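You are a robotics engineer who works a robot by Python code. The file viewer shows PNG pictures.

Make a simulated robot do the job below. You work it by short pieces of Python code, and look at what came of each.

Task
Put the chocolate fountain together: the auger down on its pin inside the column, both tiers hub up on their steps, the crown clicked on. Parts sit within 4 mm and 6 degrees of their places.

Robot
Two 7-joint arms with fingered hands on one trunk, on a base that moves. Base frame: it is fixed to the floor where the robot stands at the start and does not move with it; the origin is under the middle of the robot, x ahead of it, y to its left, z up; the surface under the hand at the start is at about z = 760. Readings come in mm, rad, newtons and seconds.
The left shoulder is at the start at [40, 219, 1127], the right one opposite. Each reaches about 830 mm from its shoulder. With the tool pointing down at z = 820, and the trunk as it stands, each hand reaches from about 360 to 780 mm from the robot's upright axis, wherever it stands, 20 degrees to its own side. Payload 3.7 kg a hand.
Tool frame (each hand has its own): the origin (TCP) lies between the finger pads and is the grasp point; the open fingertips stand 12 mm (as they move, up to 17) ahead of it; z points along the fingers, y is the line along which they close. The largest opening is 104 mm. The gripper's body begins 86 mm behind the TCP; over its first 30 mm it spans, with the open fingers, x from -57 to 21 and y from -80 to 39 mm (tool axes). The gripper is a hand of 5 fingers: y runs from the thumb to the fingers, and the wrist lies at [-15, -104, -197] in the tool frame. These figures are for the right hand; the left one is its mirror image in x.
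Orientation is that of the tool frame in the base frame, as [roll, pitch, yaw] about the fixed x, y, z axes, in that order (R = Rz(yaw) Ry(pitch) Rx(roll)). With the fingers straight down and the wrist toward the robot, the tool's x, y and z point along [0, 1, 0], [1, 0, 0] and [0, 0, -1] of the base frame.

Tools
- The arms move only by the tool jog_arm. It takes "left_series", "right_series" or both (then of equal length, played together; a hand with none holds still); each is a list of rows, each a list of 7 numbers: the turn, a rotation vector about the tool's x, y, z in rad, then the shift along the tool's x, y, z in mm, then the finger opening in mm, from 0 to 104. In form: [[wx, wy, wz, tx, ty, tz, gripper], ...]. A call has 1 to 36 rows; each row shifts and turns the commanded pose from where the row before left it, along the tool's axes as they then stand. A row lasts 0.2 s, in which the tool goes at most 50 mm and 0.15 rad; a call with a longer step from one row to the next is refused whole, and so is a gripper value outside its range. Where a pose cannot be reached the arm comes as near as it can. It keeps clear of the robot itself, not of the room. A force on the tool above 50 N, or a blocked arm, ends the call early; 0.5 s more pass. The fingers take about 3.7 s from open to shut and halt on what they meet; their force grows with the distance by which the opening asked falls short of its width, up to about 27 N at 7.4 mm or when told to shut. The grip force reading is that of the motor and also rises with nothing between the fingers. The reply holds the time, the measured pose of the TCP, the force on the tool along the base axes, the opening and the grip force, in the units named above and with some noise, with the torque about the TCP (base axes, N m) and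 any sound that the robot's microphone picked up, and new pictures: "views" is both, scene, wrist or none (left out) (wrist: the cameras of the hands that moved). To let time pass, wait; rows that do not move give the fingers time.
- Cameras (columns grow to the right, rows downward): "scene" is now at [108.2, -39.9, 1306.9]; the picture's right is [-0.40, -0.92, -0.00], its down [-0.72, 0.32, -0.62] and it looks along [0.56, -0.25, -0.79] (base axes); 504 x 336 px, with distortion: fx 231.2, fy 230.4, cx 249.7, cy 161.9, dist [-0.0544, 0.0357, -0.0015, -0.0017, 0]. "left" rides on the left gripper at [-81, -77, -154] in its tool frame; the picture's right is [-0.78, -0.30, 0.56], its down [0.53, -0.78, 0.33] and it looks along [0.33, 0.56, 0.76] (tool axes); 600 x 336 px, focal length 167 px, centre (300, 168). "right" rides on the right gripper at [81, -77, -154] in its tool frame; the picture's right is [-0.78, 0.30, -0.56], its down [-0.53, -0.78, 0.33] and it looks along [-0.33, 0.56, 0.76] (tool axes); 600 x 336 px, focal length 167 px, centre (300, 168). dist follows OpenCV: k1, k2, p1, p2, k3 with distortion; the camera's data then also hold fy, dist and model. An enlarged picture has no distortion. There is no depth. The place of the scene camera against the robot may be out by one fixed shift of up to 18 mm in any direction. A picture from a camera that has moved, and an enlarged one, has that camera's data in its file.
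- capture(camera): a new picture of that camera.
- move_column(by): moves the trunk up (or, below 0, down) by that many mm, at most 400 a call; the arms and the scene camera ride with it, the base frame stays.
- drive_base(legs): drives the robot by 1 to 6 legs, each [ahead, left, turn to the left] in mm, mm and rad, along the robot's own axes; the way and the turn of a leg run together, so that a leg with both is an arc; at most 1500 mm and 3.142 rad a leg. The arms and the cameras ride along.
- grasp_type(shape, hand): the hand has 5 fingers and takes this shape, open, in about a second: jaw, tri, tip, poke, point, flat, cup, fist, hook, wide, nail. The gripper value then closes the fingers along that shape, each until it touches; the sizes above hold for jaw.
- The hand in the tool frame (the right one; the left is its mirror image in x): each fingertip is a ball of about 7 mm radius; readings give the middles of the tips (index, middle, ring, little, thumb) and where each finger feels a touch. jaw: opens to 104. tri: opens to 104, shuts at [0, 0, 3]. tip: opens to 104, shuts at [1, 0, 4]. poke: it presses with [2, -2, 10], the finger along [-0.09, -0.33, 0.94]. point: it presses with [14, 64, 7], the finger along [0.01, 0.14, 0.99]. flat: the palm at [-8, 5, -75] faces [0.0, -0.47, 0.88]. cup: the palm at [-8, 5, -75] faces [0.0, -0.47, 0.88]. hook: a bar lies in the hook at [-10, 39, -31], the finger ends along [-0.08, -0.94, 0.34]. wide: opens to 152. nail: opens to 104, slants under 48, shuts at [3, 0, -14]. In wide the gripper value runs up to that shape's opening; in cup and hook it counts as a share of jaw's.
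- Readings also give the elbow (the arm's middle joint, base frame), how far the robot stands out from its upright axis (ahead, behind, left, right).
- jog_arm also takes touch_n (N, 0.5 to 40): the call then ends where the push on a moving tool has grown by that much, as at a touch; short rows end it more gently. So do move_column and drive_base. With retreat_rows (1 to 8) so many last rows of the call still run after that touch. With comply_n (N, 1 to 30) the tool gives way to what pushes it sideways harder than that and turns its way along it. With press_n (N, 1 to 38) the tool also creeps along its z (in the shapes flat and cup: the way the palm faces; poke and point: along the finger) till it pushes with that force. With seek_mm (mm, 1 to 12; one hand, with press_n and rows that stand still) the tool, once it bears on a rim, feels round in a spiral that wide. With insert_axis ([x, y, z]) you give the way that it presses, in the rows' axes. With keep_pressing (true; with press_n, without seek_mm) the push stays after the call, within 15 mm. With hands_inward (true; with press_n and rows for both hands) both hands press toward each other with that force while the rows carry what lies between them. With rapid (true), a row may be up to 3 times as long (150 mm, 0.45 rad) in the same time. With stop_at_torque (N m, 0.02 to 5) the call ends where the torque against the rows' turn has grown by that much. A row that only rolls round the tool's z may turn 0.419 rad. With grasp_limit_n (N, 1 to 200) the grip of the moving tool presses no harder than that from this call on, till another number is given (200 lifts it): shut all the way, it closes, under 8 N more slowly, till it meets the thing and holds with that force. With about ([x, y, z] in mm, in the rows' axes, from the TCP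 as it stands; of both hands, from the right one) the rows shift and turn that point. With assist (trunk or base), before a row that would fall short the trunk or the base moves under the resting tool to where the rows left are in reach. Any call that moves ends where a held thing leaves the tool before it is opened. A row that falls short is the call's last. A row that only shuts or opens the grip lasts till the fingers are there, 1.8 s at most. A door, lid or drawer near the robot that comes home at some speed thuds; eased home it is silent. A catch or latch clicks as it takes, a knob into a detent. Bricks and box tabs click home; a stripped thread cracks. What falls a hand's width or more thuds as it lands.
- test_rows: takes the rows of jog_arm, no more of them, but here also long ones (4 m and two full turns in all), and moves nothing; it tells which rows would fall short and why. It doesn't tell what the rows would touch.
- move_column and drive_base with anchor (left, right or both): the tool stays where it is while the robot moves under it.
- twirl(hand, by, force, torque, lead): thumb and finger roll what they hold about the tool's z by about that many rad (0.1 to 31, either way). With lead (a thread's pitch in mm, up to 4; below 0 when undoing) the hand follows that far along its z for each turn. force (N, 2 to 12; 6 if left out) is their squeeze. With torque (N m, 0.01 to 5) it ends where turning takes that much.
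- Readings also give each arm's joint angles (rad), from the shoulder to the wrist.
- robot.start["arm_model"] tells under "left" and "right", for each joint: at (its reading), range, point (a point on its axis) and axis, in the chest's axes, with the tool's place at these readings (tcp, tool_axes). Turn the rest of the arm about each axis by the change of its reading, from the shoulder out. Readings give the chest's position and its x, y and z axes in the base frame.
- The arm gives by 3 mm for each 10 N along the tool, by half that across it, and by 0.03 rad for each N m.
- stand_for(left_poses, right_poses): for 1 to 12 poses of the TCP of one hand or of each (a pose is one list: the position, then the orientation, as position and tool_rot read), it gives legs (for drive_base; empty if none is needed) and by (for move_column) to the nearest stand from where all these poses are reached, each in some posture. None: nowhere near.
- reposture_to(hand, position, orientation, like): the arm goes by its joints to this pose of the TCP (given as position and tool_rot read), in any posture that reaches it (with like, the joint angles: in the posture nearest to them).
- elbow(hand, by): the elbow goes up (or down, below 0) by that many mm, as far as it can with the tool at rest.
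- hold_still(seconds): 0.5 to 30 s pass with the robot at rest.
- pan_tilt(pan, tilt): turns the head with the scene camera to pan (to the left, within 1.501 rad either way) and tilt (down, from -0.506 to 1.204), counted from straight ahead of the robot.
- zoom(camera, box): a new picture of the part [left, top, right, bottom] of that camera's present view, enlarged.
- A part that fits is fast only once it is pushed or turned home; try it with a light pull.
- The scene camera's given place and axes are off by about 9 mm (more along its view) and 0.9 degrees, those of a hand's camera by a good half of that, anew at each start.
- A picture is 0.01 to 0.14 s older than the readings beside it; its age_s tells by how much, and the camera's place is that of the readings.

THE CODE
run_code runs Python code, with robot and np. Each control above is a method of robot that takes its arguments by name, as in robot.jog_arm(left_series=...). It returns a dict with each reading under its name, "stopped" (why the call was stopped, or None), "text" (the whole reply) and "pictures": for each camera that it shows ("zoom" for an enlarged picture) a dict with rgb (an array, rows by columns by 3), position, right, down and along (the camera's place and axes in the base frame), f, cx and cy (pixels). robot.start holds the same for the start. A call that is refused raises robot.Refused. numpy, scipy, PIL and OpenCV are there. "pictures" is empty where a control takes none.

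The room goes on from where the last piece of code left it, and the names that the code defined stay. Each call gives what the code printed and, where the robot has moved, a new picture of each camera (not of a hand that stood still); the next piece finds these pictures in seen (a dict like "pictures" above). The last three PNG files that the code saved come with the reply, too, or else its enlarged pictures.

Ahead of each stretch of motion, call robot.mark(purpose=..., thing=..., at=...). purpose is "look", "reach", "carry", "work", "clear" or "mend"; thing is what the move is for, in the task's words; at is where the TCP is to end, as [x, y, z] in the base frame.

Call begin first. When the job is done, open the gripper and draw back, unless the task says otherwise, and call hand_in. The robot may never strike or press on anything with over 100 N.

Request:
begin()

```text
The code runs in /workdir/runs/start0.
t: 0.0
left_position: [578.3, 88.0, 1019.3]
left_tool_rot: [-3.139, -0.002, 1.572]
left_contact_force: [-0.2, 0.2, 0.3]
left_wrist_torque: [0.02, -0.02, -0.04]
left_gripper_width: 103.5
left_gripper_force: 0.0
left_shape: jaw
left_fingertips: [[-6.0, 57.9, 3.0], [10.7, 59.0, 3.9], [28.4, 60.8, 0.5], [42.9, 56.7, -19.5], [0.2, -59.2, 2.6]]
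left_joint angles: [1.248, 0.291, -0.777, 1.588, 0.625, -1.826, 0.775]
left_elbow: [336.4, 296.6, 1040.1]
right_position: [366.2, -327.8, 1049.6]
right_tool_rot: [-3.139, 0.001, 1.571]
right_contact_force: [0.4, -0.7, -0.5]
right_wrist_torque: [0.01, -0.01, -0.02]
right_gripper_width: 103.7
right_gripper_force: 0.1
right_shape: jaw
right_fingertips: [[6.1, 58.3, 2.7], [-11.3, 58.6, 4.1], [-28.3, 59.0, -0.1], [-42.5, 56.7, -19.3], [-0.5, -58.7, 2.3]]
right_joint angles: [0.264, 1.758, 0.148, 2.323, 1.534, -1.278, 0.806]
right_elbow: [42.2, -528.1, 1190.9]
trunk travel left (down, up): [-364.0, 107.0]
robot x, y, heading: [-3.9, 0.9, -0.001]
stands out: [654.0, 366.0, 370.0, 605.0]
chest position: [1.5, -1.2, 1126.4]
chest axes: [[1.0, 0.0, -0.0015], [0.0, 1.0, 0.0014], [0.0015, -0.0014, 1.0]]
head pan, tilt: [-0.415, 0.904]
at 0 s; pictures: scene, right, left
```

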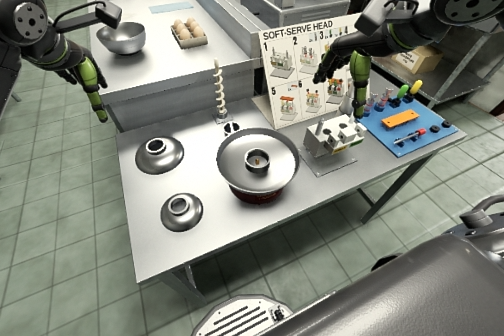

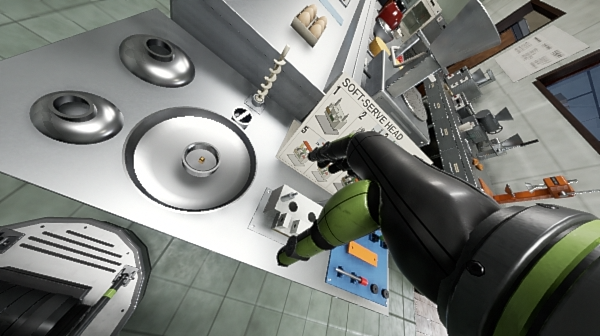

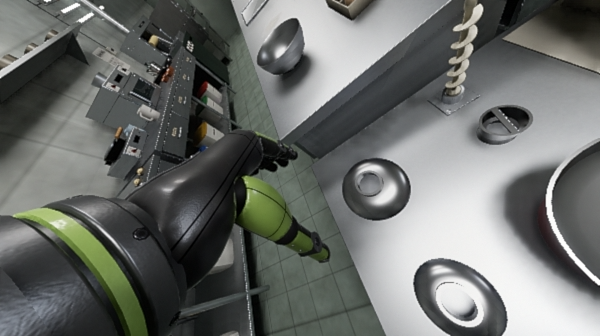

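```python
from PIL import Image
import cv2
print(robot.start.keys())
for k,v in robot.start['pictures'].items():
    print(k,{a:b for a,b in v.items() if a!='rgb'})
print(robot.start['arm_model'])
def sv(p,name,s=1):
    im=Image.fromarray(p['rgb'] if isinstance(p,dict) else p)
    if s!=1: im=im.resize((int(im.width*s),int(im.height*s)),Image.LANCZOS)
    im.save(name)
z1=robot.zoom(camera='scene',box=[120,50,330,240]); print(z1['text'])
p=z1['pictures']['zoom']; print(p['rgb'].shape,{a:b for a,b in p.items() if a!='rgb'})
sv(p,'a.png')
z2=robot.zoom(camera='right',box=[20,20,320,220]); sv(z2['pictures']['zoom'],'b.png')
z3=robot.zoom(camera='left',box=[320,0,600,336]); sv(z3['pictures']['zoom'],'c.png')
```

```text
dict_keys(['stopped', 'text', 't', 'left_position', 'left_tool_rot', 'left_contact_force', 'left_wrist_torque', 'left_gripper_width', 'left_gripper_force', 'left_shape', 'left_fingertips', 'left_joint angles', 'left_elbow', 'right_position', 'right_tool_rot', 'right_contact_force', 'right_wrist_torque', 'right_gripper_width', 'right_gripper_force', 'right_shape', 'right_fingertips', 'right_joint angles', 'right_elbow', 'trunk travel left (down, up)', 'robot x, y, heading', 'stands out', 'chest position', 'chest axes', 'head pan, tilt', 'pictures', 'arm_model'])
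scene {'position': array([ 108.2,  -39.9, 1306.9]), 'right': array([-4.034e-01, -9.150e-01, -7.000e-04]), 'down': array([-0.7203,  0.318 , -0.6165]), 'along': array([ 0.5643, -0.2482, -0.7874]), 'f': 231.2, 'cx': 249.7, 'cy': 161.9, 'fy': 230.4, 'dist': array([-0.0544,  0.0357, -0.0015, -0.0017,  0.    ]), 'model': 'radial', 'age_s': 0.03}
right {'position': array([ 291. , -248.5, 1205.5]), 'right': array([ 0.297 , -0.7771,  0.5549]), 'down': array([-0.7773, -0.5343, -0.3321]), 'along': array([ 0.5546, -0.3327, -0.7627]), 'f': 166.7, 'cx': 300.0, 'cy': 168.0, 'age_s': 0.044}
left {'position': array([ 503.1,    5.6, 1172.3]), 'right': array([-0.2967, -0.7762, -0.5563]), 'down': array([-0.7774,  0.5347, -0.3314]), 'along': array([ 0.5547,  0.3341, -0.762 ]), 'f': 166.7, 'cx': 300.0, 'cy': 168.0, 'age_s': 0.044}
{'left': {'at': [1.24739, 0.29095, -0.77702, 1.58877, 0.62396, -1.82509, 0.77458], 'range': [[-1.15192, 2.96706], [-0.40143, 2.56563], [-2.56563, 2.56563], [0.03491, 2.51327], [-2.86234, 2.86234], [-2.00713, 2.00713], [-3.00197, 3.00197]], 'point': [[38.3, 152.2, 0.4], [38.3, 220.7, 0.3], [124.8, 248.0, -28.5], [334.9, 298.2, -83.6], [390.7, 240.3, -31.5], [470.4, 105.8, 91.8], [503.5, 105.7, 47.9]], 'axis': [[0.0, -1.0, 0.0014], [0.3163, 0.0013, 0.9486], [-0.9088, -0.2864, 0.3034], [-0.0277, -0.6841, -0.7289], [-0.4, 0.6758, -0.6191], [-0.5577, -0.7155, -0.4207], [-0.6033, 0.0014, 0.7975]], 'slides': [False, False, False, False, False, False, False], 'tcp': [575.2, 90.4, -105.2], 'tool_axes': [[-0.0001, 1.0, -0.0018], [1.0, 0.0001, 0.0018], [0.0018, -0.0018, -1.0]]}, 'right': {'at': [0.26302, 1.75772, 0.14765, 2.32321, 1.53345, -1.27688, 0.80704], 'range': [[-1.15192, 2.96706], [-0.40143, 2.56563], [-2.56563, 2.56563], [0.03491, 2.51327], [-2.86234, 2.86234], [-2.00713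, 2.00713], [-3.00197, 3.00197]], 'point': [[38.3, -149.0, 0.9], [38.3, -217.6, 1.0], [33.7, -311.0, 18.1], [41.3, -528.6, 66.2], [118.9, -477.8, 90.0], [258.8, -340.0, 123.2], [292.0, -340.1, 79.4]], 'axis': [[0.0, -1.0, 0.0014], [-0.9652, -0.0004, -0.2614], [-0.0486, -0.9823, 0.1807], [-0.3959, 0.185, 0.8994], [0.7026, 0.6917, 0.167], [0.576, -0.6907, 0.4372], [0.6034, -0.0015, -0.7974]], 'slides': [False, False, False, False, False, False, False], 'tcp': [363.7, -325.4, -73.9], 'tool_axes': [[-0.0002, 1.0, -0.002], [1.0, 0.0002, 0.002], [0.002, -0.002, -1.0]]}}
1.71 times; it has an f, cx and cy of its own
(332, 504, 3) {'position': array([ 108.2,  -39.9, 1306.9]), 'right': array([-4.034e-01, -9.150e-01, -7.000e-04]), 'down': array([-0.7203,  0.318 , -0.6165]), 'along': array([ 0.5643, -0.2482, -0.7874]), 'f': 395.9, 'cx': 294.7, 'cy': 195.0, 'age_s': 0.03}
at 0 s; pictures: a.png, b.png, c.png
```

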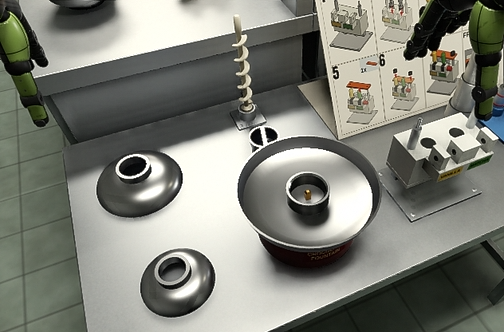

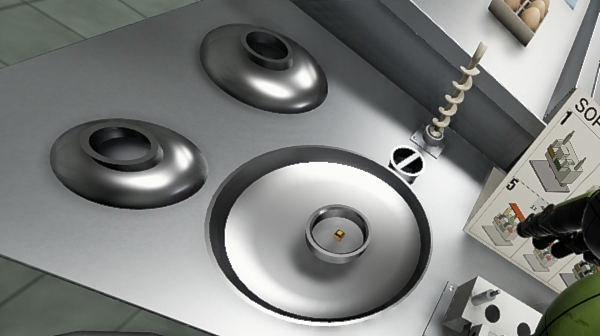

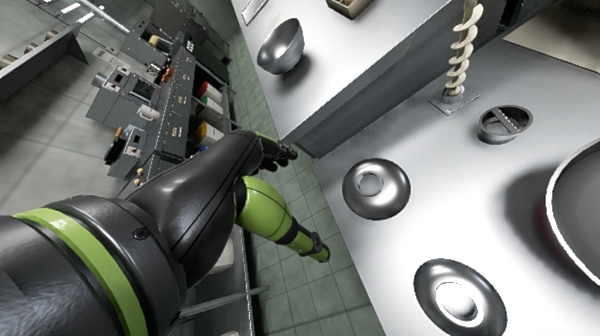

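```python
Z={}
def zm(cam,box,name):
    r=robot.zoom(camera=cam,box=box); p=r['pictures']['zoom']; Z[name]=p; return p
def mont(ps,name,cols=2,s=1):
    ims=[p['rgb'] if isinstance(p,dict) else p for p in ps]
    h=max(i.shape[0] for i in ims); w=max(i.shape[1] for i in ims)
    rows=(len(ims)+cols-1)//cols
    M=np.zeros((rows*h,cols*w,3),np.uint8)
    for k,i in enumerate(ims):
        M[(k//cols)*h:(k//cols)*h+i.shape[0],(k%cols)*w:(k%cols)*w+i.shape[1]]=i
    sv(M,name,s)
a=zm('scene',[210,120,310,210],'s_base'); b=zm('scene',[290,60,470,180],'s_right'); c=zm('scene',[190,55,260,140],'s_aug'); d=zm('scene',[125,130,210,235],'s_tiers')
mont([a,b,c,d],'a.png',2,1.5)
a=zm('right',[110,100,270,220],'r_base'); b=zm('right',[240,170,400,310],'r_right'); c=zm('right',[215,40,315,135],'r_aug'); d=zm('right',[20,25,210,150],'r_tiers')
mont([a,b,c,d],'b.png',2,1.3)
a=zm('left',[400,0,560,150],'l_aug'); b=zm('left',[330,150,430,225],'l_t1'); c=zm('left',[400,250,520,336],'l_t2'); d=zm('left',[500,120,600,300],'l_base')
mont([a,b,c,d],'c.png',2,1.3)
```

```text
at 0 s; pictures: a.png, b.png, c.png
```

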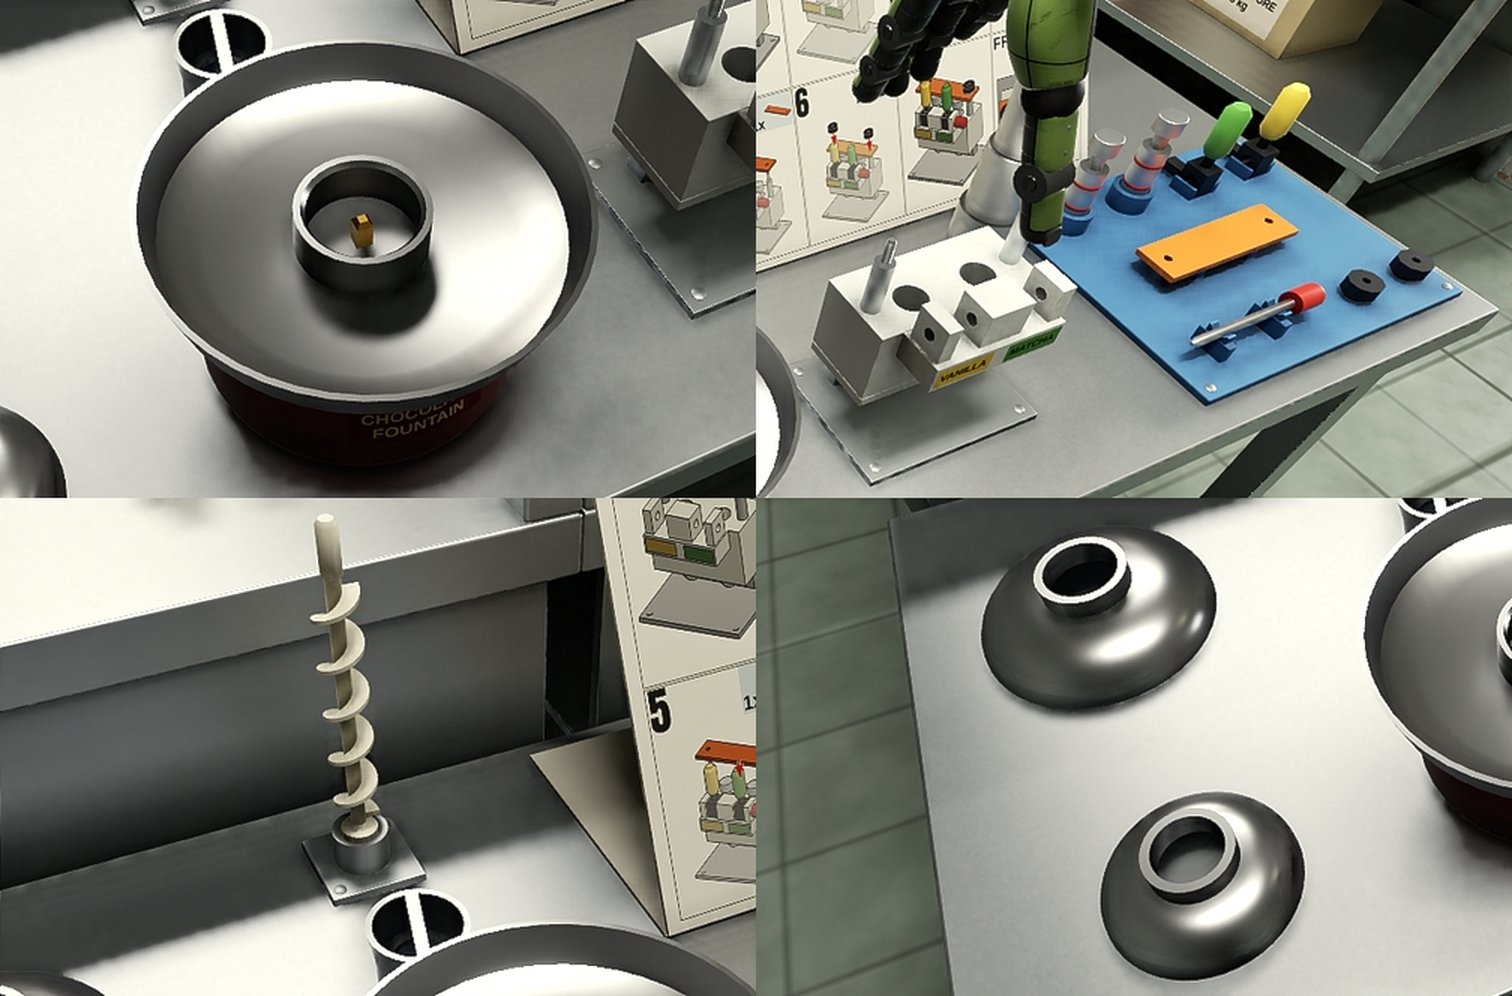

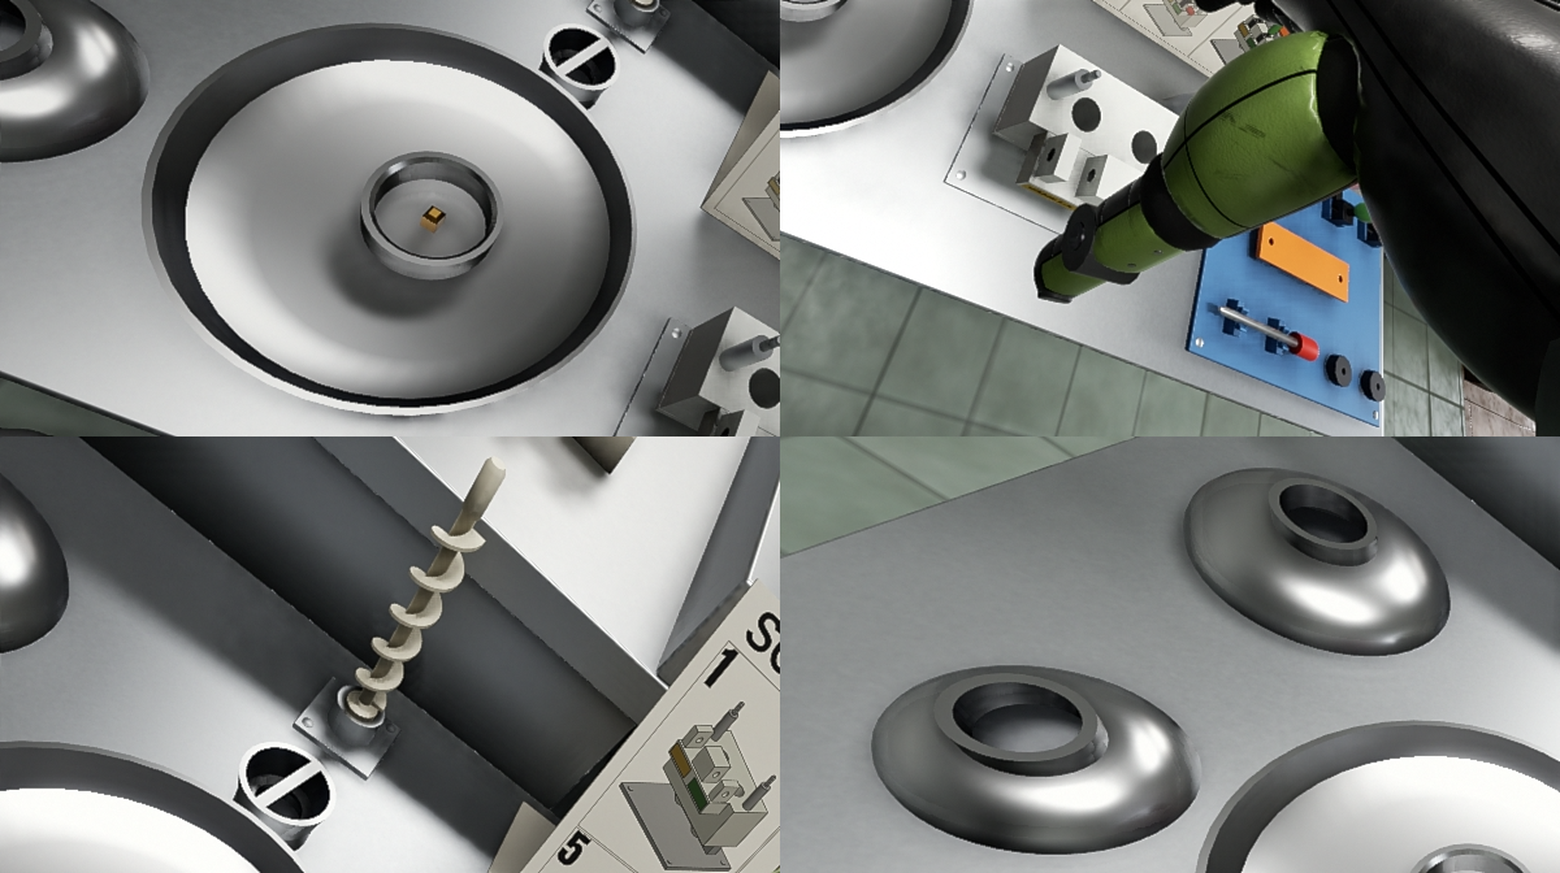

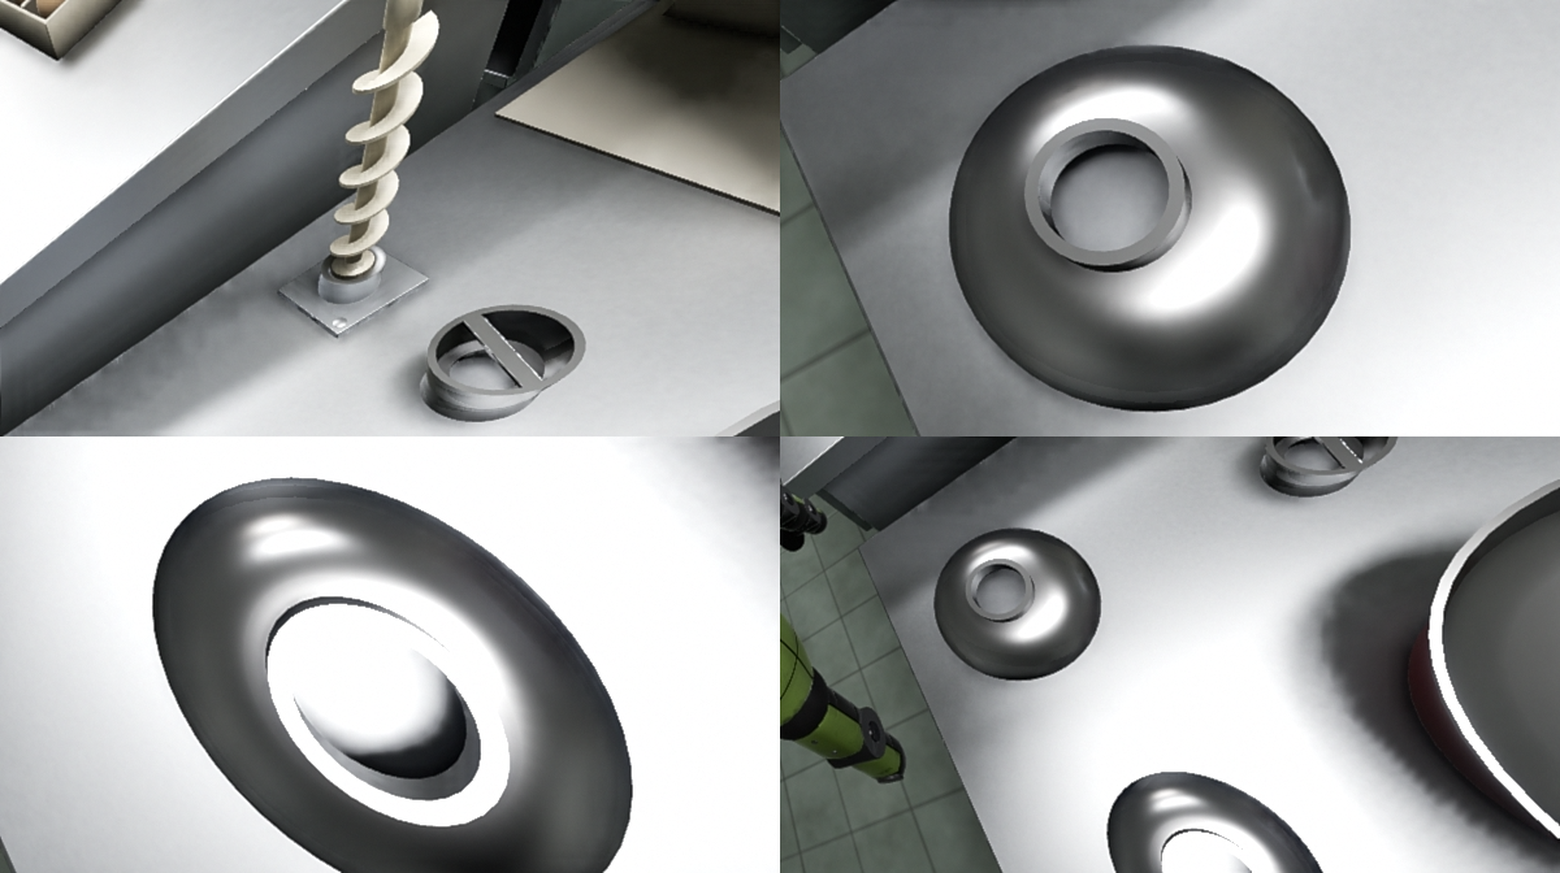

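```python
a=zm('scene',[320,40,400,135],'s_col'); b=zm('scene',[330,85,380,125],'s_col2'); c=zm('right',[290,150,400,240],'r_col'); d=zm('scene',[300,0,440,100],'s_col3')
mont([a,b,c,d],'a.png',2,1.4)
```

```text
at 0 s; pictures: a.png
```

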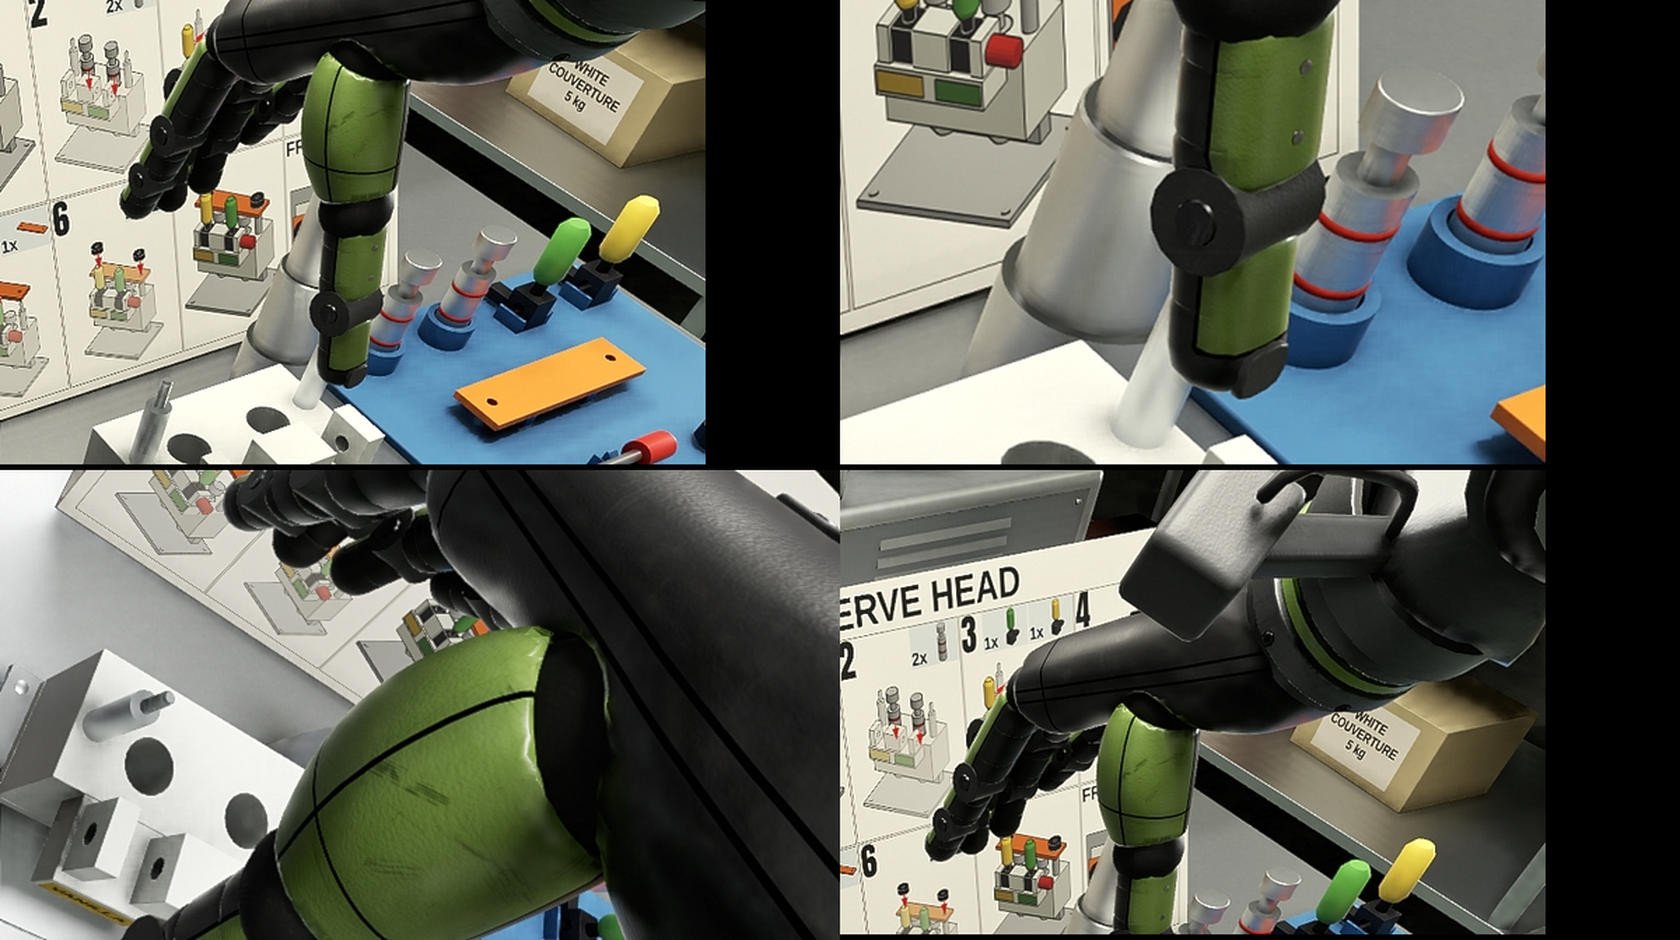

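```python
from scipy.spatial.transform import Rotation as Rot
from scipy.optimize import least_squares
np.set_printoptions(precision=2,suppress=True,linewidth=150)
def ray(p,u,v):
    if 'dist' in p:
        K=np.array([[p['f'],0,p['cx']],[0,p['fy'],p['cy']],[0,0,1]])
        x,y=cv2.undistortPoints(np.array([[[u,v]]],float),K,np.array(p['dist']))[0,0]
    else: x=(u-p['cx'])/p['f']; y=(v-p['cy'])/p['f']
    d=np.array(p['right'])*x+np.array(p['down'])*y+np.array(p['along'])
    return np.array(p['position'],float),d/np.linalg.norm(d)
def atz(p,u,v,z):
    o,d=ray(p,u,v); return o+d*(z-o[2])/d[2]
def proj(p,P):
    P=np.atleast_2d(P)-np.array(p['position'])
    x=P@np.array(p['right']);y=P@np.array(p['down']);z=P@np.array(p['along'])
    x=x/z;y=y/z
    if 'dist' in p:
        k1,k2,p1,p2,k3=p['dist'];r2=x*x+y*y;s=1+k1*r2+k2*r2*r2
        x,y=x*s+2*p1*x*y+p2*(r2+2*x*x),y*s+p1*(r2+2*y*y)+2*p2*x*y
    return np.stack([x*p['f']+p['cx'],y*p.get('fy',p['f'])+p['cy']],1)
def tri(*obs):
    A=np.zeros((3,3));b=np.zeros(3);R=[]
    for p,u,v in obs:
        o,d=ray(p,u,v);M=np.eye(3)-np.outer(d,d);A+=M;b+=M@o;R.append((o,M))
    X=np.linalg.solve(A,b)
    return X,[round(float(np.linalg.norm(M@(X-o))),1) for o,M in R]
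for k,p in Z.items(): print(k,p['rgb'].shape,p['f'],p['cx'],p['cy'])
S=1.5;T=1.3
print('pin top',tri((Z['s_base'],361/S,217/S),(Z['r_base'],434/T,213/T)))
print('collar top',tri((Z['s_base'],363/S,209/S),(Z['r_base'],432/T,208/T)))
print('auger top',tri((Z['s_aug'],324/S,(519-498)/S),(Z['r_aug'],495/T,(464-437)/T)))
print('crown top',tri((Z['s_aug'],418/S,(922-498)/S),(Z['r_aug'],286/T,(783-437)/T),(Z['l_aug'],505/T,349/T)))
print('stand screw',tri((Z['s_aug'],340/S,(888-498)/S),(Z['r_aug'],308/T,(721-437)/T),(Z['l_aug'],339/T,323/T)))
print('tier far hub',tri((Z['s_tiers'],(1082-756)/S,(571-498)/S),(Z['r_tiers'],(1323-780)/T,(512-437)/T),(Z['l_t1'],(1105-780)/T,191/T)))
print('tier near hub',tri((Z['s_tiers'],(1188-756)/S,(850-498)/S),(Z['r_tiers'],(1018-780)/T,(717-437)/T),(Z['l_t2'],388/T,(712-437)/T)))
print('ss screw',tri((Z['s_base'],698/S,294/S),(Z['r_right'],(961-780)/T,175/T)))
print('ss screw2',tri((Z['s_base'],595/S,163/S),(Z['r_right'],(1010-780)/T,66/T)))
p=Z['s_col2']
for (u,v) in [(970,350),(1005,270),(1085,110),(1130,0)]:
    print(u,v,[atz(p,(u-840)/1.4,v/1.4,z) for z in (760,800,850,900)])
```

```text
s_base (332, 504, 3) 843.7 213.5 154.0
s_right (332, 504, 3) 623.1 -106.9 280.6
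s_aug (332, 504, 3) 888.5 347.4 416.1
s_tiers (332, 504, 3) 717.4 509.7 100.0
r_base (336, 600, 3) 466.8 608.0 190.4
r_right (336, 600, 3) 400.1 252.0 -4.8
r_aug (336, 600, 3) 589.6 423.8 452.7
r_tiers (336, 600, 3) 448.1 797.3 384.4
l_aug (336, 600, 3) 373.4 -72.0 376.3
l_t1 (336, 600, 3) 746.9 -58.4 80.6
l_t2 (336, 600, 3) 651.3 -325.1 -320.4
l_base (336, 600, 3) 311.2 40.0 89.6
s_col (332, 504, 3) 786.1 -130.0 424.0
s_col2 (332, 504, 3) 1862.9 -609.8 632.1
r_col (336, 600, 3) 622.4 132.0 67.2
s_col3 (332, 504, 3) 743.9 -143.4 532.6
pin top (array([ 426.29, -199.46,  863.52]), [0.4, 0.4])
collar top (array([ 424.1 , -198.79,  872.5 ]), [0.9, 0.9])
auger top (array([ 714.95, -203.71,  986.23]), [3.5, 3.5])
crown top (array([ 612.7 , -200.74,  811.73]), [2.1, 1.6, 1.0])
stand screw (array([ 696.71, -181.69,  775.15]), [3.1, 3.4, 0.6])
tier far hub (array([627.96,  28.09, 817.44]), [4.0, 3.4, 1.8])
tier near hub (array([416.24,  13.42, 808.14]), [2.2, 3.0, 2.5])
ss screw (array([ 376.88, -374.87,  766.19]), [1.3, 1.3])
ss screw2 (array([ 481.39, -375.73,  760.75]), [0.1, 0.1])
970 350 [array([ 571.29, -584.6 ,  760.  ]), array([ 537.42, -544.76,  800.  ]), array([ 495.08, -494.96,  850.  ]), array([ 452.74, -445.16,  900.  ])]
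1005 270 [array([ 599.12, -619.39,  760.  ]), array([ 563.21, -577.  ,  800.  ]), array([ 518.33, -524.02,  850.  ]), array([ 473.45, -471.04,  900.  ])]
1085 110 [array([ 658.6 , -698.66,  760.  ]), array([ 618.34, -650.48,  800.  ]), array([ 568.02, -590.25,  850.  ]), array([ 517.7 , -530.03,  900.  ])]
1130 0 [array([ 705.47, -755.86,  760.  ]), array([ 661.78, -703.5 ,  800.  ]), array([ 607.18, -638.04,  850.  ]), array([ 552.57, -572.58,  900.  ])]
at 0 s; pictures: none, as the robot has not moved
```

```python
P0=robot.start['pictures']
def zat(cam,P,half,name,base=None):
    """zoom on world point P with half-size (mm)"""
    b=base if base is not None else robot.capture(camera=cam)['pictures'][cam]
    P=np.array(P,float)
    pts=np.array([P+half*np.array(d) for d in [(1,0,0),(-1,0,0),(0,1,0),(0,-1,0),(.7,.7,0),(.7,-.7,0),(-.7,.7,0),(-.7,-.7,0),(0,0,.6),(0,0,-.6)]])
    uv=proj(b,pts);H,W=b['rgb'].shape[:2]
    box=[max(0,uv[:,0].min()),max(0,uv[:,1].min()),min(W,uv[:,0].max()),min(H,uv[:,1].max())]
    return zm(cam,[int(round(x)) for x in box],name)
def circ(c,r,n=90,a0=0,a1=2*np.pi):
    a=np.linspace(a0,a1,n,endpoint=False)
    return np.stack([c[0]+r*np.cos(a),c[1]+r*np.sin(a),np.full(n,c[2])],1)
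def over(p,curves,s=2,pts=None,grid=0):
    im=cv2.resize(p['rgb'],None,fx=s,fy=s,interpolation=cv2.INTER_CUBIC).copy()
    cols=[(255,0,0),(0,255,0),(0,128,255),(255,255,0),(255,0,255),(0,255,255)]
    for k,C in enumerate(curves):
        for u,v in proj(p,C):
            if abs(u)<1e4 and abs(v)<1e4: cv2.circle(im,(int(round((u+.5)*s-.5)),int(round((v+.5)*s-.5))),1,cols[k%6],-1)
    if pts is not None:
        for u,v in pts: cv2.circle(im,(int(round((u+.5)*s-.5)),int(round((v+.5)*s-.5))),1,(255,128,0),-1)
    return im
L=[]
for nm,P,h in [('collar',[425,-199,868],45),('far',[628,28,812],45),('near',[416,13,805],45),('crown',[613,-201,795],50)]:
    for cam in ['scene','right','left']:
        if nm=='collar' and cam=='left':
            L.append(zat(cam,[715,-204,785],45,'l_stand',P0[cam]));continue
        L.append(zat(cam,P,h,cam[0]+'_'+nm,P0[cam]))
mont(L[:6],'a.png',3); mont(L[6:],'b.png',3)
for k in Z: print(k,Z[k]['f'],Z[k]['position'])
```

```text
s_base 843.7 [ 108.2  -39.9 1306.9]
s_right 623.1 [ 108.2  -39.9 1306.9]
s_aug 888.5 [ 108.2  -39.9 1306.9]
s_tiers 717.4 [ 108.2  -39.9 1306.9]
r_base 466.8 [ 291.  -248.5 1205.5]
r_right 400.1 [ 291.  -248.5 1205.5]
r_aug 589.6 [ 291.  -248.5 1205.5]
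r_tiers 448.1 [ 291.  -248.5 1205.5]
l_aug 373.4 [ 503.1    5.6 1172.3]
l_t1 746.9 [ 503.1    5.6 1172.3]
l_t2 651.3 [ 503.1    5.6 1172.3]
l_base 311.2 [ 503.1    5.6 1172.3]
s_col 786.1 [ 108.2  -39.9 1306.9]
s_col2 1862.9 [ 108.2  -39.9 1306.9]
r_col 622.4 [ 291.  -248.5 1205.5]
s_col3 743.9 [ 108.2  -39.9 1306.9]
s_collar 2936.3 [ 108.2  -39.9 1306.9]
r_collar 1302.7 [ 291.  -248.5 1205.5]
l_stand 1513.9 [ 503.1    5.6 1172.3]
s_far 3410.6 [ 108.2  -39.9 1306.9]
r_far 1806.9 [ 291.  -248.5 1205.5]
l_far 1400.4 [ 503.1    5.6 1172.3]
s_near 2422.8 [ 108.2  -39.9 1306.9]
r_near 1190.8 [ 291.  -248.5 1205.5]
l_near 848.7 [ 503.1    5.6 1172.3]
s_crown 3410.6 [ 108.2  -39.9 1306.9]
r_crown 1806.9 [ 291.  -248.5 1205.5]
l_crown 1056.9 [ 503.1    5.6 1172.3]
at 0 s; pictures: a.png, b.png
```

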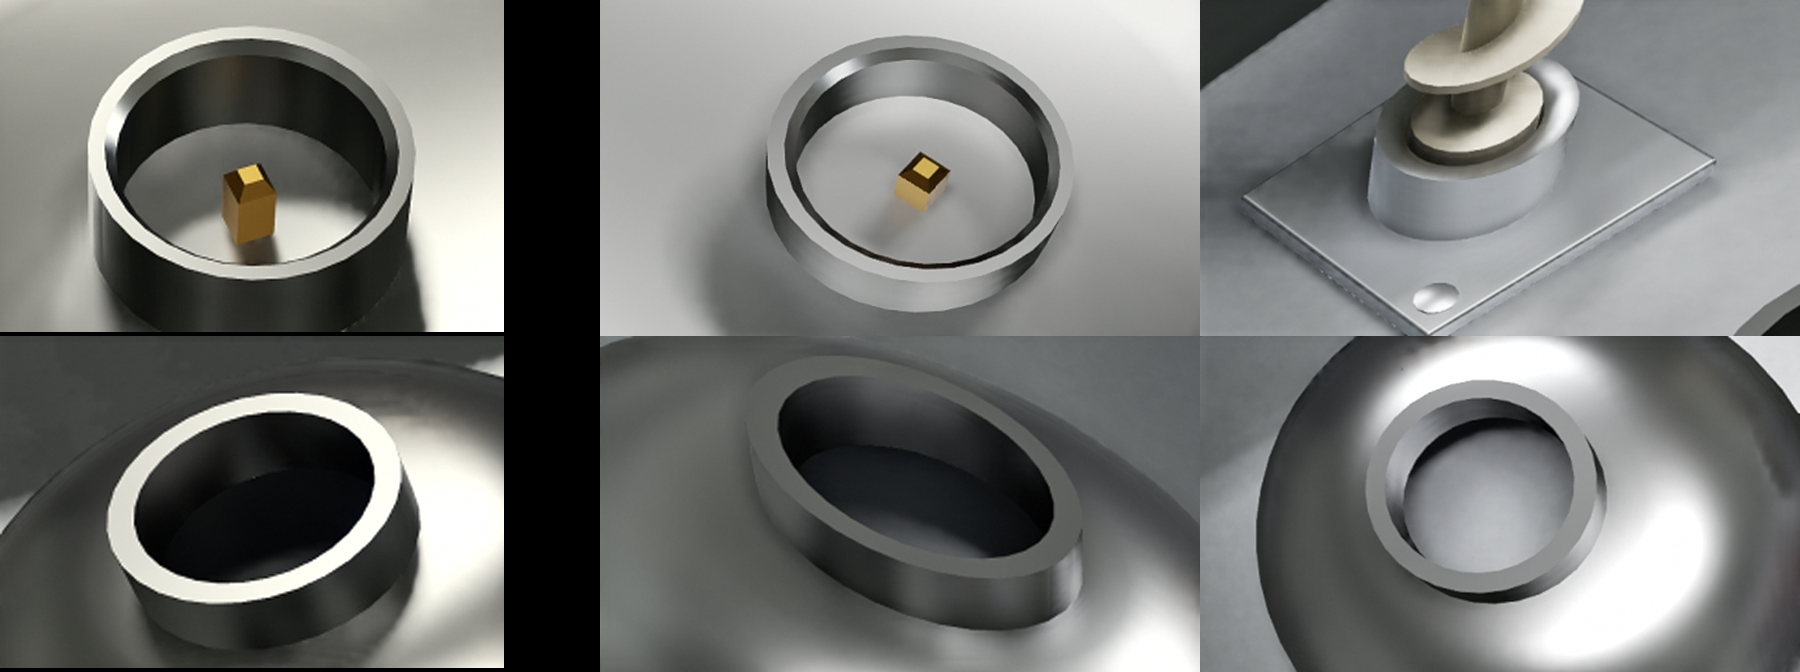

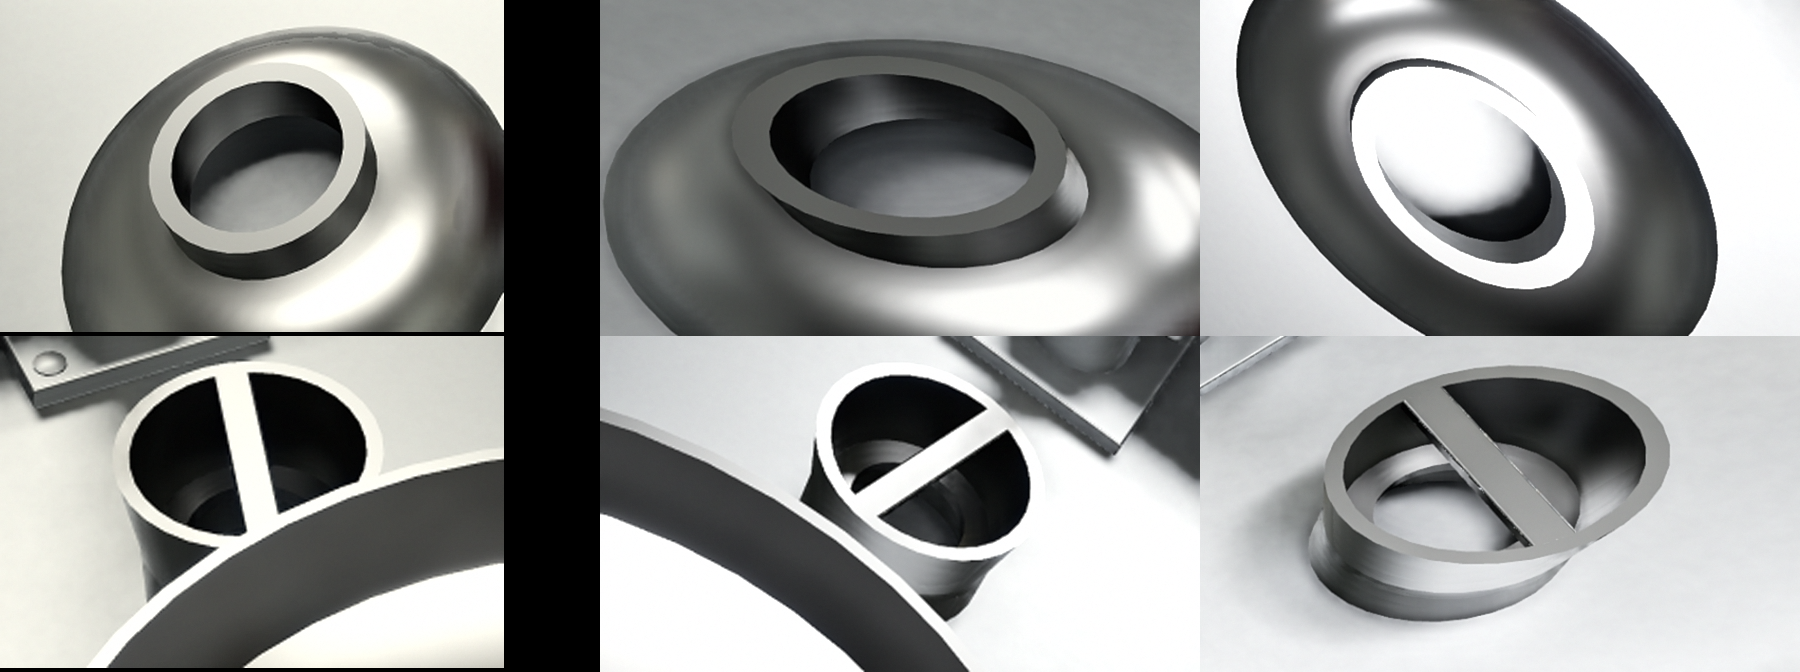

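```python
from scipy.ndimage import map_coordinates, gaussian_filter
def fitc(p,uv,z):
    Q=np.array([atz(p,u,v,z) for u,v in uv])[:,:2]
    A=np.c_[2*Q,np.ones(len(Q))];s=np.linalg.lstsq(A,(Q**2).sum(1),rcond=None)[0]
    r=np.sqrt(s[2]+s[0]**2+s[1]**2)
    f=lambda x:np.linalg.norm(Q-x[:2],axis=1)-x[2]
    x=least_squares(f,[s[0],s[1],r],loss='cauchy',f_scale=.15).x
    return np.array([x[0],x[1],z]),x[2],f(x)
def edges(p,c,r,w=3,n=120,a0=0,a1=2*np.pi,thr=4):
    g=gaussian_filter(p['rgb'].astype(float).mean(2),.8)
    uv=proj(p,circ(c,r,n,a0,a1));uv2=proj(p,circ(c,r,n,a0+.01,a1+.01));out=[]
    H,W=g.shape
    for a,b in zip(uv,uv2):
        t=(b-a)/np.linalg.norm(b-a);nn=np.array([t[1],-t[0]])
        if not(w+1<a[0]<W-w-2 and w+1<a[1]<H-w-2): continue
        s=np.arange(-w,w+.01,.25);q=a+s[:,None]*nn
        d=np.abs(map_coordinates(g,[q[:,1]+.5*nn[1],q[:,0]+.5*nn[0]],order=3)-map_coordinates(g,[q[:,1]-.5*nn[1],q[:,0]-.5*nn[0]],order=3))
        k=d.argmax()
        if d[k]>thr and 0<k<len(s)-1: out.append(q[k])
    return np.array(out)
OBS=[]  # (pic, cam, kind, name, data)
def addc(pn,name,uv,z,off=(0,0),s=1,w=3,refine=True,tol=.35):
    p=Z[pn];uv=(np.array(uv,float)-off+.5)/s-.5
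    c,r,e=fitc(p,uv,z)
    if refine:
        for ww in (w,2):
            uv=edges(p,c,r,ww);c,r,e=fitc(p,uv,z)
        uv=uv[np.abs(e)<tol]
    global OBS
    OBS=[o for o in OBS if not(o[0]==pn and o[3]==name)]
    OBS.append((pn,pn[0],'c',name,uv[::max(1,len(uv)//24)]))
    print(pn,name,c,round(r,2),len(uv))
def addp(pn,name,uv,off=(0,0),s=1):
    global OBS
    OBS=[o for o in OBS if not(o[0]==pn and o[3]==name)]
    OBS.append((pn,pn[0],'p',name,(np.array(uv,float)-off+.5)/s-.5))
addc('s_collar','collar',[(88,153),(415,155),(252,26),(252,279)],872)
addc('r_collar','collar',[(766,158),(1074,160),(912,36),(925,283)],872,(600,0))
addc('s_far','far',[(107,522),(402,470),(285,393),(225,603)],815,(0,336))
addc('r_far','far',[(748,415),(1083,520),(845,356),(990,577)],815,(600,336))
addc('l_far','far',[(1366,487),(1595,487),(1480,380),(1480,592)],815,(1200,336))
addc('s_far','far_in',[(134,518),(375,475),(280,411),(230,583)],815,(0,336))
addc('r_far','far_in',[(778,423),(1053,510),(855,375),(980,557)],815,(600,336))
addc('l_far','far_in',[(1385,487),(1575,487),(1480,398),(1480,574)],815,(1200,336))
addc('s_near','near',[(149,178),(367,138),(272,63),(240,253)],807)
addc('r_near','near',[(732,130),(1067,160),(868,57),(930,236)],807,(600,0))
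addc('l_near','near',[(1353,130),(1595,222),(1420,66),(1525,289)],807,(1200,0))
addc('s_near','near_in',[(171,170),(343,140),(270,82),(245,232)],807)
addc('r_near','near_in',[(769,133),(1036,158),(878,75),(925,218)],807,(600,0))
addc('s_crown','crown_in',[(129,455),(367,450),(200,379),(290,379),(200,529)],810,(0,336))
addc('r_crown','crown_in',[(831,430),(1031,490),(900,375),(960,548)],810,(600,336))
addc('l_crown','crown_in',[(1343,482),(1646,447),(1530,378),(1465,552)],810,(1200,336))
addc('r_crown','crown',[(815,425),(1045,495),(895,363),(965,560)],810,(600,336))
addc('l_crown','crown',[(1323,485),(1670,440),(1535,365),(1460,563)],810,(1200,336))
addp('s_collar','pin',(250,174));addp('r_collar','pin',(926,168),(600,0))
addp('s_crown','screw',(49,362),(0,336));addp('l_stand','screw',(1435,298),(1200,0));addp('r_aug','screw',(308,721),(0,437),1.3)
addp('s_base','ss1',(698,294),s=1.5);addp('r_right','ss1',(961,175),(780,0),1.3)
addp('s_base','ss2',(595,163),s=1.5);addp('r_right','ss2',(1010,66),(780,0),1.3)
addp('s_aug','augtop',(324,519),(0,498),1.5);addp('r_aug','augtop',(495,464),(0,437),1.3)
addp('s_aug','card',(531,754),(0,498),1.5);addp('r_aug','card',(522,802),(0,437),1.3);addp('l_aug','card',(496,114),(0,0),1.3)
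# rims
addc('l_t1','far_rim',[(949,228),(1351,228),(1150,45),(1150,411)],763,(780,0),1.3)
addc('s_tiers','far_rim',[(981,640),(1217,600),(1075,711),(1125,527)],763,(756,498),1.5)
addc('r_tiers','far_rim',[(1184,520),(1450,600),(1370,655),(1265,468)],763,(780,437),1.3)
addc('l_t2','near_rim',[(153,595),(290,478),(632,790)],763,(0,437),1.3)
addc('s_tiers','near_rim',[(1100,900),(1305,872),(1215,792),(1188,980)],763,(756,498),1.5)
addc('r_tiers','near_rim',[(871,745),(1202,770),(1060,854),(1010,665)],763,(780,437),1.3)
G={'collar':[424,-199,872,30],'far':[628,28,815,34],'far_in':[628,28,815,27],'near':[416,13,807,28],'near_in':[416,13,807,22],'crown':[613,-201,810,30],'crown_in':[613,-201,810,26],'far_rim':[628,28,763,70],'near_rim':[416,13,763,55]}
CAM={k:np.zeros(6) for k in 'srl'}
def corr(p,cam,e=None):
    e=CAM[cam] if e is None else e
    R=np.array([p['right'],p['down'],p['along']],float).T
    q=dict(p);q['position']=np.array(p['position'])+R@e[:3]
    R2=R@Rot.from_rotvec(e[3:]/1000).as_matrix()
    q['right'],q['down'],q['along']=R2.T
    return q
def C(pn): return corr(Z[pn],pn[0])
EXTRA=[]
def bundle(verbose=True):
    names=sorted({o[3] for o in OBS})
    for n in names:
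        if n not in G: G[n]=list(tri(*[(Z[o[0]],*o[4]) for o in OBS if o[3]==n])[0])
    idx={};x0=[*CAM['s'],*CAM['r'],*CAM['l']]
    for n in names: idx[n]=slice(len(x0),len(x0)+len(G[n]));x0+=list(G[n])
    def res(x,det=False):
        E={'s':x[0:6],'r':x[6:12],'l':x[12:18]};out=[];D=[]
        out+=[E['s']/[9,9,11,9,9,9],E['r']/[3,3,3.5,5,5,5],E['l']/[3,3,3.5,5,5,5]]
        cache={}
        for pn,cam,kind,n,uv in OBS:
            if pn not in cache: cache[pn]=corr(Z[pn],cam,E[cam])
            p=cache[pn];g=x[idx[n]];dist=np.linalg.norm(g[:3]-p['position'])
            if kind=='p': r=(proj(p,g)[0]-uv)*dist/p['f'];out.append(r/.8)
            else:
                d=np.outer((uv[:,0]-p['cx'])/p['f'],p['right'])+np.outer((uv[:,1]-p['cy'])/p['f'],p['down'])+p['along']
                Q=p['position']+d*((g[2]-p['position'][2])/d[:,2])[:,None]
                r=np.linalg.norm(Q[:,:2]-g[:2],axis=1)-g[3]
                out.append(r/((1.0 if 'rim' in n else .25)*np.sqrt(len(r)/3)))
            D.append((pn,n,round(float(np.sqrt((r**2).mean())),2)))
        for f in EXTRA: out.append(np.atleast_1d(f({n:x[idx[n]] for n in names},E)))
        return D if det else np.concatenate(out)
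    s=least_squares(res,x0,loss='soft_l1');x=s.x
    sd=np.sqrt(np.diag(np.linalg.pinv(s.jac.T@s.jac)))
    CAM['s'],CAM['r'],CAM['l']=x[0:6],x[6:12],x[12:18]
    for n in names:
        G[n]=x[idx[n]]
        if verbose: print(n,G[n],sd[idx[n]])
    print(CAM,s.cost); print([d for d in res(x,True) if d[2]>.5])
bundle()
```

```text
s_collar collar [ 424.44 -199.57  872.  ] 31.16 111
r_collar collar [ 426.7  -199.52  872.  ] 31.92 113
s_far far [626.95  28.46 815.  ] 27.61 120
r_far far [633.31  31.71 815.  ] 28.18 88
l_far far [631.43  27.95 815.  ] 27.47 111
s_far far_in [626.95  28.48 815.  ] 22.59 120
r_far far_in [633.31  31.71 815.  ] 23.08 104
l_far far_in [631.47  27.95 815.  ] 22.53 107
s_near near [415.93  12.6  807.  ] 24.27 115
r_near near [416.89  17.17 807.  ] 24.74 107
l_near near [418.83  13.39 807.  ] 24.37 109
s_near near_in [415.92  12.58 807.  ] 19.27 120
r_near near_in [416.89  17.14 807.  ] 19.65 119
s_crown crown_in [ 610.2 -200.1  810. ] 24.7 94
r_crown crown_in [ 616.78 -201.35  810.  ] 25.34 109
l_crown crown_in [ 614.65 -201.51  810.  ] 24.99 105
r_crown crown [ 616.86 -201.37  810.  ] 29.15 96
l_crown crown [ 614.65 -201.52  810.  ] 28.5 117
l_t1 far_rim [634.73  28.19 763.  ] 75.05 75
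s_tiers far_rim [636.08  29.58 763.  ] 76.14 28
r_tiers far_rim [640.38  43.35 763.  ] 82.81 25
l_t2 near_rim [417.43  13.3  763.  ] 54.75 89
s_tiers near_rim [418.88  13.54 763.  ] 54.75 66
r_tiers near_rim [418.66  23.02 763.  ] 58.29 34
augtop [ 718.03 -205.17  984.23] [7.49 2.93 5.86]
card [ 774.17 -343.36  769.52] [8.24 4.66 9.08]
collar [ 425.43 -201.17  871.88   31.59] [3.35 2.66 7.07 0.52]
crown [ 614.25 -203.39  808.41   28.79] [5.57 2.9  8.17 0.48]
crown_in [ 614.3  -203.42  808.22   25.15] [5.57 2.9  8.17 0.42]
far [631.75  28.54 811.68  27.96] [5.82 3.86 8.21 0.47]
far_in [631.86  28.59 811.55  22.91] [5.82 3.86 8.21 0.39]
far_rim [631.88  28.77 768.98  75.91] [5.98 3.98 8.97 1.36]
near [415.98  13.19 806.66  24.5 ] [3.28 3.51 8.07 0.4 ]
near_in [415.81  13.04 806.95  19.4 ] [3.28 3.52 8.08 0.33]
near_rim [415.56  13.17 770.78  55.22] [3.37 3.59 8.77 0.97]
pin [ 425.5  -201.27  863.84] [3.49 2.71 7.41]
screw [ 696.53 -183.75  773.71] [6.91 3.02 8.91]
ss1 [ 373.27 -373.68  774.49] [3.46 4.75 8.9 ]
ss2 [ 473.42 -372.42  774.25] [4.38 4.86 9.18]
{'s': array([-4.61,  0.62, -6.51,  2.78,  9.59, -2.05]), 'r': array([-1.13, -0.68,  2.96, -6.22,  0.46, -2.2 ]), 'l': array([ 0.46, -0.28, -4.24, -2.24, -5.12,  0.8 ])} 28.179816911236653
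[('r_aug', 'screw', 0.66), ('s_aug', 'card', 0.52), ('l_t1', 'far_rim', 1.34), ('s_tiers', 'far_rim', 0.64), ('r_tiers', 'far_rim', 3.86), ('l_t2', 'near_rim', 0.95), ('s_tiers', 'near_rim', 0.6), ('r_tiers', 'near_rim', 1.14)]
at 0 s; pictures: none, as the robot has not moved
```

```python
a=zm('scene',[340,88,368,120],'s_col4')
sv(a,'a.png',3)
b=zm('scene',[245,5,375,135],'s_card'); sv(b,'b.png',2)
c=zm('right',[270,65,470,215],'r_card'); sv(c,'c.png',2)
```

```text
at 0 s; pictures: a.png, b.png, c.png
```

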